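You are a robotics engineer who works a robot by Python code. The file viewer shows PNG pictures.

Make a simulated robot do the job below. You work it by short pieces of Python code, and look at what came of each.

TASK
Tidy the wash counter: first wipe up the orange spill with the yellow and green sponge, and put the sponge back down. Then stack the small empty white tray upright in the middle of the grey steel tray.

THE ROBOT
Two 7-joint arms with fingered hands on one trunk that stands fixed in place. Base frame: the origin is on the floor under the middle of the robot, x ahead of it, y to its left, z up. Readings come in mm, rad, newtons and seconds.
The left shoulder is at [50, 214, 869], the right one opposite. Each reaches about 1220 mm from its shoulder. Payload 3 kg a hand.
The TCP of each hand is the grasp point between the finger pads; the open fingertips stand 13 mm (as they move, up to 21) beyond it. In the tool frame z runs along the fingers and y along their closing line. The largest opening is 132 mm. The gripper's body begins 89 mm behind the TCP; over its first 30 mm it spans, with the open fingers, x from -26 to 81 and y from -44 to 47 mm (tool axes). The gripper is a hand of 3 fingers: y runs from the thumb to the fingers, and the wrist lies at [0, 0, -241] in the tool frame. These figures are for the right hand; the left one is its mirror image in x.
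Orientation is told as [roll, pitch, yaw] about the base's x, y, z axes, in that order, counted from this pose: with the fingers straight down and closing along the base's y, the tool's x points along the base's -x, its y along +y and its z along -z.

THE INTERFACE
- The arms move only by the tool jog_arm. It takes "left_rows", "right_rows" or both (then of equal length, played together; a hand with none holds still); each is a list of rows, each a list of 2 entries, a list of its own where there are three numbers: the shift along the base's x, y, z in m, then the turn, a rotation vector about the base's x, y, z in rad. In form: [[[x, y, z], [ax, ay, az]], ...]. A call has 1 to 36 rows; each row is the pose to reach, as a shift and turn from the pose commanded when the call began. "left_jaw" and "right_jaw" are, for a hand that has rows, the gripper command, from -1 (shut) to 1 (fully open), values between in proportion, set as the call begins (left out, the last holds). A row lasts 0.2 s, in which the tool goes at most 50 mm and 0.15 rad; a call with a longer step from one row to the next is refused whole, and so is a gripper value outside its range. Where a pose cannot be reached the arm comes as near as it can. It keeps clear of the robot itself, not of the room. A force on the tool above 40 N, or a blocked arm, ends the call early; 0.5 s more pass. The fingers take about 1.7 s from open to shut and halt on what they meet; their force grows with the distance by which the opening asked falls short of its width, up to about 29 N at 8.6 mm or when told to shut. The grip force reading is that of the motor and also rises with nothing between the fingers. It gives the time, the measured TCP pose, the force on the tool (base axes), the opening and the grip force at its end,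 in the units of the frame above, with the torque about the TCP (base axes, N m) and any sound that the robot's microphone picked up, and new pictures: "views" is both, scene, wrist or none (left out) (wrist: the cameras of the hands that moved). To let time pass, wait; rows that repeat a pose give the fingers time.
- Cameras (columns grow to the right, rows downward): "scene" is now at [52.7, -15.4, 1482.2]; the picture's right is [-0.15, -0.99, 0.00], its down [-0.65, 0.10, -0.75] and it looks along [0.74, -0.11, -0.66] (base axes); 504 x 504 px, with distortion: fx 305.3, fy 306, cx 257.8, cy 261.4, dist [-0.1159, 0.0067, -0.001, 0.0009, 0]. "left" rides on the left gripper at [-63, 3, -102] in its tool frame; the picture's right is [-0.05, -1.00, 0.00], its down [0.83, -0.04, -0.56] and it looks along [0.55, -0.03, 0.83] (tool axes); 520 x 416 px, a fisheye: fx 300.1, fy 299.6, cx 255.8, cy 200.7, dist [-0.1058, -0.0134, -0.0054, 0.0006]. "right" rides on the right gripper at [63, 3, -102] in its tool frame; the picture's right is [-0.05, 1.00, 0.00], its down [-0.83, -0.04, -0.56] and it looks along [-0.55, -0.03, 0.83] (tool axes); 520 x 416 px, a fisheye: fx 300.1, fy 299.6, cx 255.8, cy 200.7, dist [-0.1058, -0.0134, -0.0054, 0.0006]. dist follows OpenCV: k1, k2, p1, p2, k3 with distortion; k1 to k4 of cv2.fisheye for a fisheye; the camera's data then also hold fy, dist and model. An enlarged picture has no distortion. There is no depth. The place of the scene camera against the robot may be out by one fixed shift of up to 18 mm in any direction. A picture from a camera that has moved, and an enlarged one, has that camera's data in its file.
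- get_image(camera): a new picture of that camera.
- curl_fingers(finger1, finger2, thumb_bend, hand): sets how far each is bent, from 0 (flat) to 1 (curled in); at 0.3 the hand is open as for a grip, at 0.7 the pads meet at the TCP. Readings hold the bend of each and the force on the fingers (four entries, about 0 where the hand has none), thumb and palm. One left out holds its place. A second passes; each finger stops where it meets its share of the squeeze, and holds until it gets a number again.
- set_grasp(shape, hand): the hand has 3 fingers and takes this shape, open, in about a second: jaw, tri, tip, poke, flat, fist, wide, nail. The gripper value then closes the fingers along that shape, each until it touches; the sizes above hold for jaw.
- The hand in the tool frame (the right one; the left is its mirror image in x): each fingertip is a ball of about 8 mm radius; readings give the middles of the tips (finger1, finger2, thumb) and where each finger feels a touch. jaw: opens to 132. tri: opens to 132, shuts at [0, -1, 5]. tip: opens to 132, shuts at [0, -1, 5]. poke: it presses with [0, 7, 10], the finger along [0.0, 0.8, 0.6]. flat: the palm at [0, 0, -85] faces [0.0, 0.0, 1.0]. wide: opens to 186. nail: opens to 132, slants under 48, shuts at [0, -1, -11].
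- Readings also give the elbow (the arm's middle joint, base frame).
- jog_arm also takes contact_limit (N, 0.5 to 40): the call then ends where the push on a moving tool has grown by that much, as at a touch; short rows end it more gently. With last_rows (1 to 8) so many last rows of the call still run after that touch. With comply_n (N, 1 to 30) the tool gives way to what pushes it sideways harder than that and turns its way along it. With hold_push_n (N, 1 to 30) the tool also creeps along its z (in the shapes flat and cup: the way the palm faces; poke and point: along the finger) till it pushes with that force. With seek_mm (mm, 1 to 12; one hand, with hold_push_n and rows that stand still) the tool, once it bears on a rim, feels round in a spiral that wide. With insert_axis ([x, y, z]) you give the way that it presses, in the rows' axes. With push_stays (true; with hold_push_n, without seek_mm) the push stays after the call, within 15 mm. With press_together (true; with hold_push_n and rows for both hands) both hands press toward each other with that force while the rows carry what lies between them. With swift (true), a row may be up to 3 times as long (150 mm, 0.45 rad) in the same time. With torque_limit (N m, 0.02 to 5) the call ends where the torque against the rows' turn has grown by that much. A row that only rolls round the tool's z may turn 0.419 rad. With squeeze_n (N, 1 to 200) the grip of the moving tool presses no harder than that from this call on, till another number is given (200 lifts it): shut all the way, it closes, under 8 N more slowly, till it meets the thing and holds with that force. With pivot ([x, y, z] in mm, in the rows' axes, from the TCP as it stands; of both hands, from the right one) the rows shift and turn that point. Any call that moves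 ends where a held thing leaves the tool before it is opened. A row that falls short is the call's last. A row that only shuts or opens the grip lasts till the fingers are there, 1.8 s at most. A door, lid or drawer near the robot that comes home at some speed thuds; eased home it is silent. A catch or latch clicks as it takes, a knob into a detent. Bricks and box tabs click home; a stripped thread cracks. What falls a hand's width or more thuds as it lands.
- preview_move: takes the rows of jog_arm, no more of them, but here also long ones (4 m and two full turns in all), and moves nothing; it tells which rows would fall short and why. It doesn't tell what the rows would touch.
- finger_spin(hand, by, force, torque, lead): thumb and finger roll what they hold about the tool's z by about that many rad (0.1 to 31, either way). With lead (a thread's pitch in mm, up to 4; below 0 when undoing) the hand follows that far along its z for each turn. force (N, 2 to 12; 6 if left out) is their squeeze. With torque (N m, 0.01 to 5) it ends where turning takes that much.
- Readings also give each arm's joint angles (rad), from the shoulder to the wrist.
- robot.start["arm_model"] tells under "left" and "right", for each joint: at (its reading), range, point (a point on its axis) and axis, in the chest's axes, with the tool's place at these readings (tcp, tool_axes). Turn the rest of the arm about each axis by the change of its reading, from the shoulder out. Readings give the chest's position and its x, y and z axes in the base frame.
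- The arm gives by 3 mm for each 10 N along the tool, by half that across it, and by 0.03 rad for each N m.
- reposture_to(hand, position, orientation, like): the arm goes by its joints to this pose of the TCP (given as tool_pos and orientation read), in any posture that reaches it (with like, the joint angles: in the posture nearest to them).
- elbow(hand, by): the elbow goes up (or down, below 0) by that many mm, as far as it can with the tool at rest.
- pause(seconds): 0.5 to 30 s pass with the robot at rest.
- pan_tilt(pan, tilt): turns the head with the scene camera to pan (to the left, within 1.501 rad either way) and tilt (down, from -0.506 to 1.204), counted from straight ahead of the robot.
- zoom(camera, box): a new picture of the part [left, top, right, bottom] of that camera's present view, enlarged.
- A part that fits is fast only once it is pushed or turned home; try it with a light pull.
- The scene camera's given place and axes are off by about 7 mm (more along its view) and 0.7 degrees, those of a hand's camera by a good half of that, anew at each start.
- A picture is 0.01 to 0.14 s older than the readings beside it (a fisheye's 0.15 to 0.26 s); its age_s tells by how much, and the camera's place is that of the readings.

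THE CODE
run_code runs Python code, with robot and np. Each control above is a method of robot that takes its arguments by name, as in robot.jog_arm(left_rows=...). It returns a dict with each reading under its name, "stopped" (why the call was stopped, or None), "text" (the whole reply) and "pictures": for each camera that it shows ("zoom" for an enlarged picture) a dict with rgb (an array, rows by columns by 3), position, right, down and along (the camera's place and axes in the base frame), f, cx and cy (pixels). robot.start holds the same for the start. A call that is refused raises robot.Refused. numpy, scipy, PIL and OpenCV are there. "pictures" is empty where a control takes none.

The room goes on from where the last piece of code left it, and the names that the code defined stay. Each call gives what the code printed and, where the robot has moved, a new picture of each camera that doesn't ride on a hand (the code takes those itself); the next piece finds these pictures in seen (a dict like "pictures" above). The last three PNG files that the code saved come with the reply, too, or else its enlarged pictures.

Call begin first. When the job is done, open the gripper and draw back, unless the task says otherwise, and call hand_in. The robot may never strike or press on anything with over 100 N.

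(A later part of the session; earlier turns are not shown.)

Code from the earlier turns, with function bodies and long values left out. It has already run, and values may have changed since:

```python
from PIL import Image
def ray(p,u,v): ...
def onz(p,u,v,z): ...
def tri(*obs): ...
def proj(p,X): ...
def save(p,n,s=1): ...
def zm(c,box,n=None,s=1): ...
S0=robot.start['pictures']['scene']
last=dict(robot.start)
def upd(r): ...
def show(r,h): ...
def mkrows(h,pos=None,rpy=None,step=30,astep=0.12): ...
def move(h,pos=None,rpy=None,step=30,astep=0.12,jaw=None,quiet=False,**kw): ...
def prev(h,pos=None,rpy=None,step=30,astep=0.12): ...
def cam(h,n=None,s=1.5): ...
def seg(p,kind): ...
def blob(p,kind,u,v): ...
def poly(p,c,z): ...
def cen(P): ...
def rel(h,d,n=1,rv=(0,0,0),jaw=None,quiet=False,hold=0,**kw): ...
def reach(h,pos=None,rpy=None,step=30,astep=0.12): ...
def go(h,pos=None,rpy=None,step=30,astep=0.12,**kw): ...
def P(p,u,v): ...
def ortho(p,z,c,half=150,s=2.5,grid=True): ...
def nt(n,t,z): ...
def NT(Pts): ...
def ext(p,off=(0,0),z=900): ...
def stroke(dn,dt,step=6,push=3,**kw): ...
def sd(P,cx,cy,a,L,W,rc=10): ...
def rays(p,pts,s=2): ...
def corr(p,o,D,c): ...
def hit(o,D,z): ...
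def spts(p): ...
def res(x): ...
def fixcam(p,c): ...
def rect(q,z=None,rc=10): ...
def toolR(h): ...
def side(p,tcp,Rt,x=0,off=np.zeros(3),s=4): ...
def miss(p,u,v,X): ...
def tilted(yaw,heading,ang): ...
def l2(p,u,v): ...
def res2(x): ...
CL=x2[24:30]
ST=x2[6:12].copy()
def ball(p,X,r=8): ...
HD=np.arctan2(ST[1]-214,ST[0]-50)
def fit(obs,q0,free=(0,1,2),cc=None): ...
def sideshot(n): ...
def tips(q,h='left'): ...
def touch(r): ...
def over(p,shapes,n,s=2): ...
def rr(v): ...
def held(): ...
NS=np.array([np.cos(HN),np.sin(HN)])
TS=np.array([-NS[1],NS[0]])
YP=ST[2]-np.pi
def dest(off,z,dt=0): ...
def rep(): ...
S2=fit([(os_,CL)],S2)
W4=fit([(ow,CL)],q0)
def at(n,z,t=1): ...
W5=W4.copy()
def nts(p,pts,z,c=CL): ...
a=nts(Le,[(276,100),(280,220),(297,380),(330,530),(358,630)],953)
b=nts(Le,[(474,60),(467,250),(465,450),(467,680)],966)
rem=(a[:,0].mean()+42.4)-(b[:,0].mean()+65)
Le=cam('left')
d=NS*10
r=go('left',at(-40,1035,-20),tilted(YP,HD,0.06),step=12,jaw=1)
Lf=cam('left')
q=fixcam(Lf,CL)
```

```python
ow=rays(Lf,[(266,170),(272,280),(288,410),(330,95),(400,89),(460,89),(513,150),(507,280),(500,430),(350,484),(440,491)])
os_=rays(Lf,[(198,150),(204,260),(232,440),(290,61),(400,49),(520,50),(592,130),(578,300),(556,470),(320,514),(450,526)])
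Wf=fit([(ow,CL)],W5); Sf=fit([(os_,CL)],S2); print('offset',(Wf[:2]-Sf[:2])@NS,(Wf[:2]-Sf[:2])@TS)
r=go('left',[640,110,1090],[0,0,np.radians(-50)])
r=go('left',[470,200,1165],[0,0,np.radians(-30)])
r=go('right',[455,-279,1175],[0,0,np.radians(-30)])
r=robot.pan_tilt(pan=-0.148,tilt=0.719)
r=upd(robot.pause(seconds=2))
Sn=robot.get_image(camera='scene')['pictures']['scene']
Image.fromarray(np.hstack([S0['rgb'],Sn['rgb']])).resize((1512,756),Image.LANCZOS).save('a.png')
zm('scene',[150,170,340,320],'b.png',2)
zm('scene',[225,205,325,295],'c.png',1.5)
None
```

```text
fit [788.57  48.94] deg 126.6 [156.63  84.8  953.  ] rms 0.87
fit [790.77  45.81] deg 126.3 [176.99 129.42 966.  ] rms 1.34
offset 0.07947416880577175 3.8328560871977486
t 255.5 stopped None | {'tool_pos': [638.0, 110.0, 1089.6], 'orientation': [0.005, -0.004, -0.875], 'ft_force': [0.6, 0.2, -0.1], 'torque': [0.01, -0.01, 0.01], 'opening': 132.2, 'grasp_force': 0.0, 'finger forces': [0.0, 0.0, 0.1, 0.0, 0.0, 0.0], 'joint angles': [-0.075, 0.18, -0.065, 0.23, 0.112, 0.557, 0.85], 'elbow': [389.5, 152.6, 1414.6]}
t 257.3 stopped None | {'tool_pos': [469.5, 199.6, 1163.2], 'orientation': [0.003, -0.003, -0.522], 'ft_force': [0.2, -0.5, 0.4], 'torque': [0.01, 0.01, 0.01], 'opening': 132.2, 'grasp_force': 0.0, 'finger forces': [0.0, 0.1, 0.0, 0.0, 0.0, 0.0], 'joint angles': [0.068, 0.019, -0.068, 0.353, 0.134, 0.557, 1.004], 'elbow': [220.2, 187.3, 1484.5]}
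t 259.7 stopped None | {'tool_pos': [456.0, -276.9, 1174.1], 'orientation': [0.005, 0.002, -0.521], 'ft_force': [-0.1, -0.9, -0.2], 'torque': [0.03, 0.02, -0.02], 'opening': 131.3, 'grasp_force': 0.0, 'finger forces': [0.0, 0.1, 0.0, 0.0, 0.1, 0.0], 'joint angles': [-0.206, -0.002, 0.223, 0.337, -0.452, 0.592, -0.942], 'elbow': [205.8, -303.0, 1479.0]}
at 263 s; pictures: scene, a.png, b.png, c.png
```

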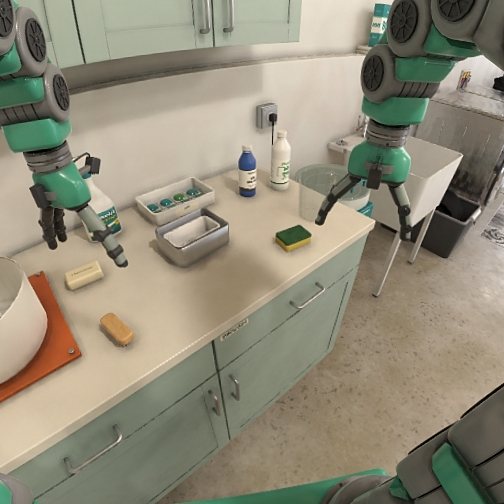

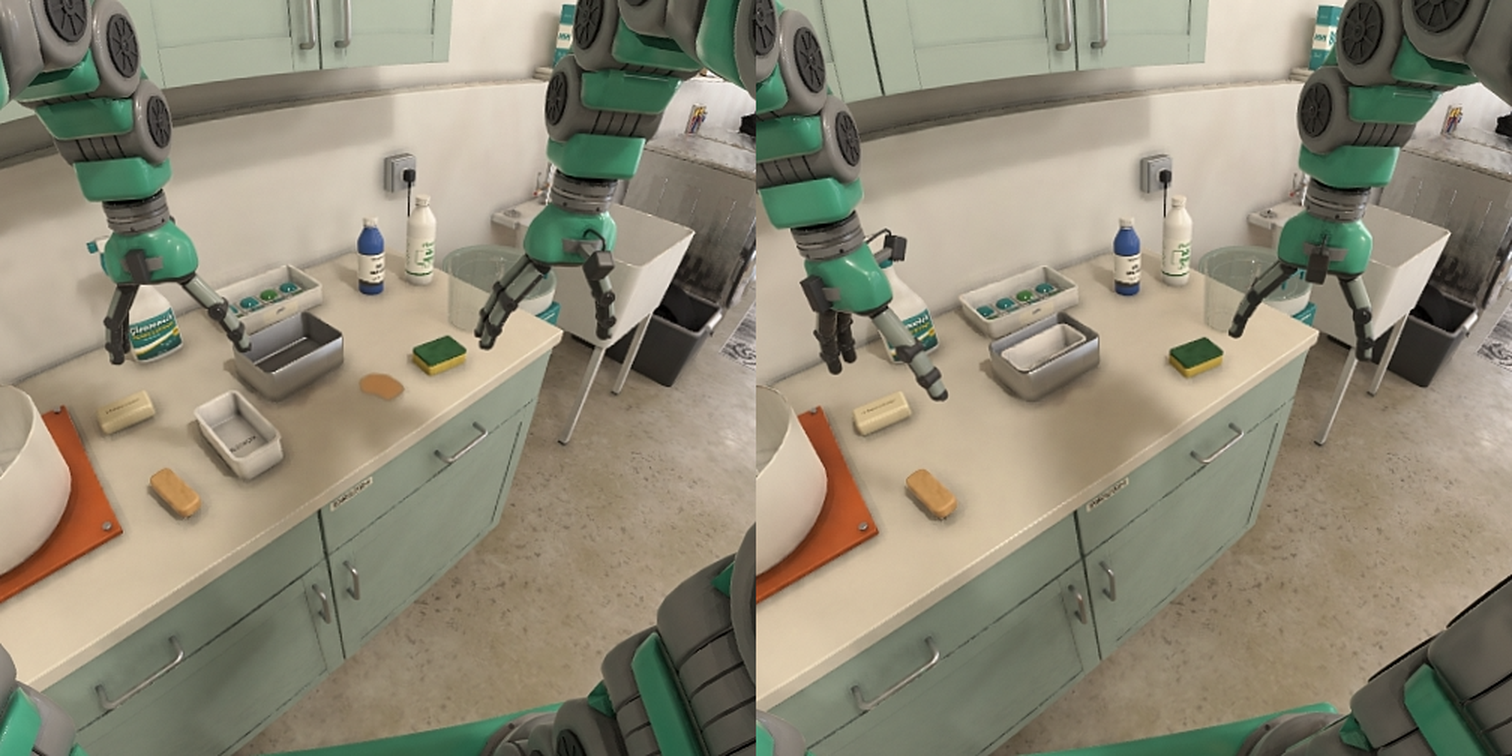

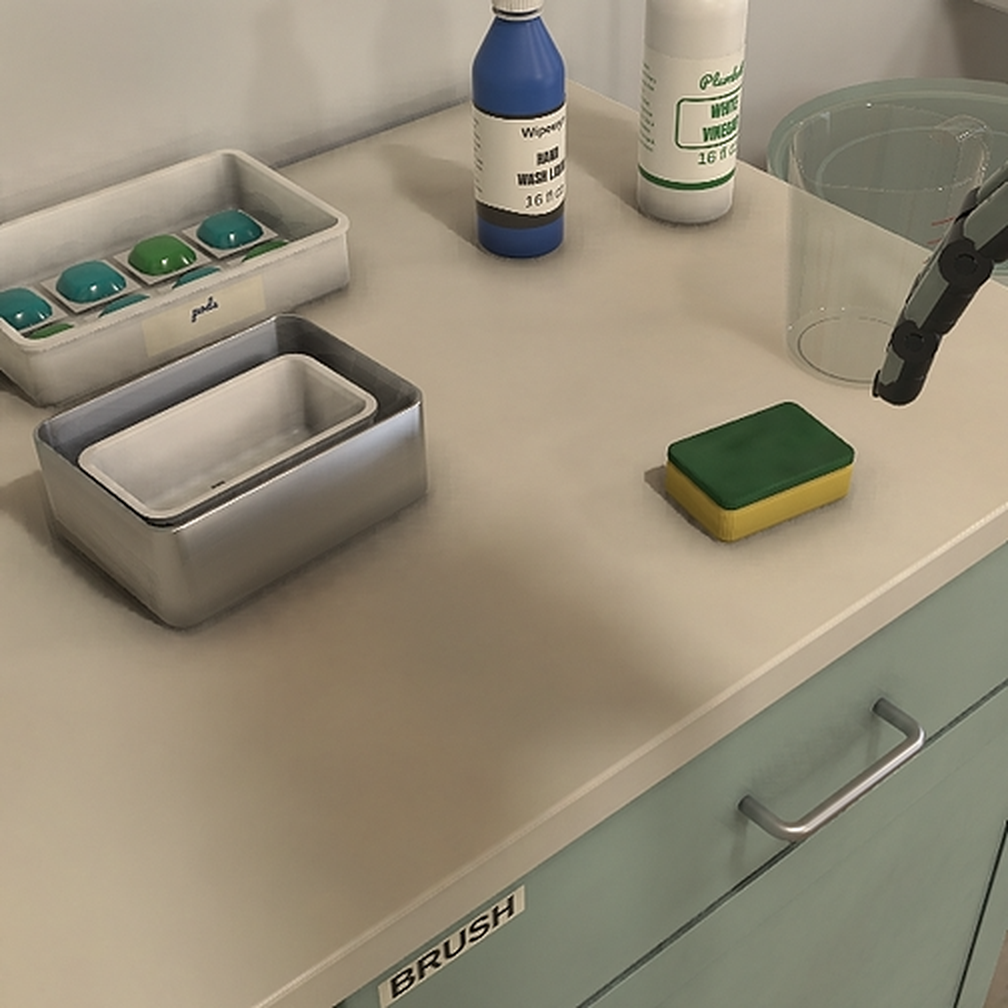

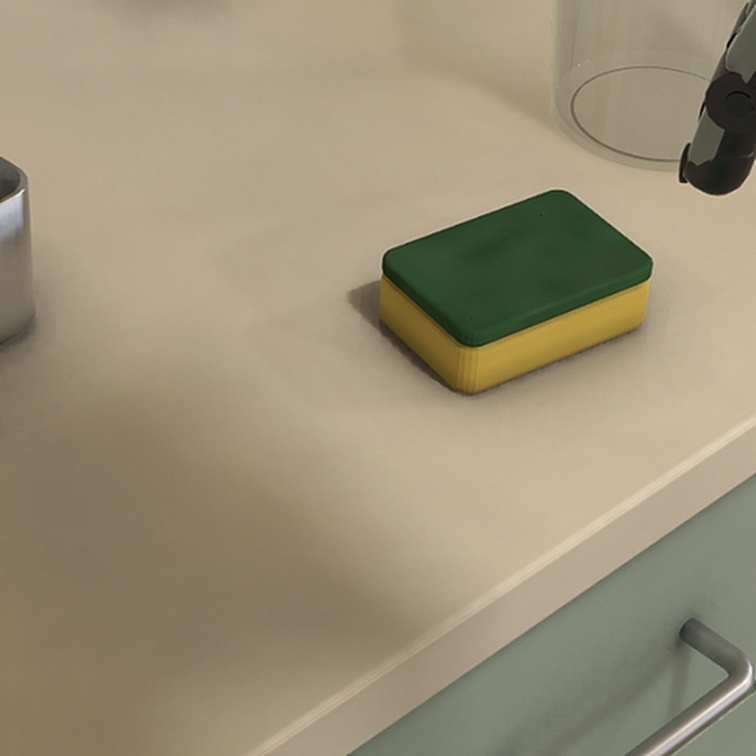

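Request:
hand_in()

```text
Handed in.
```

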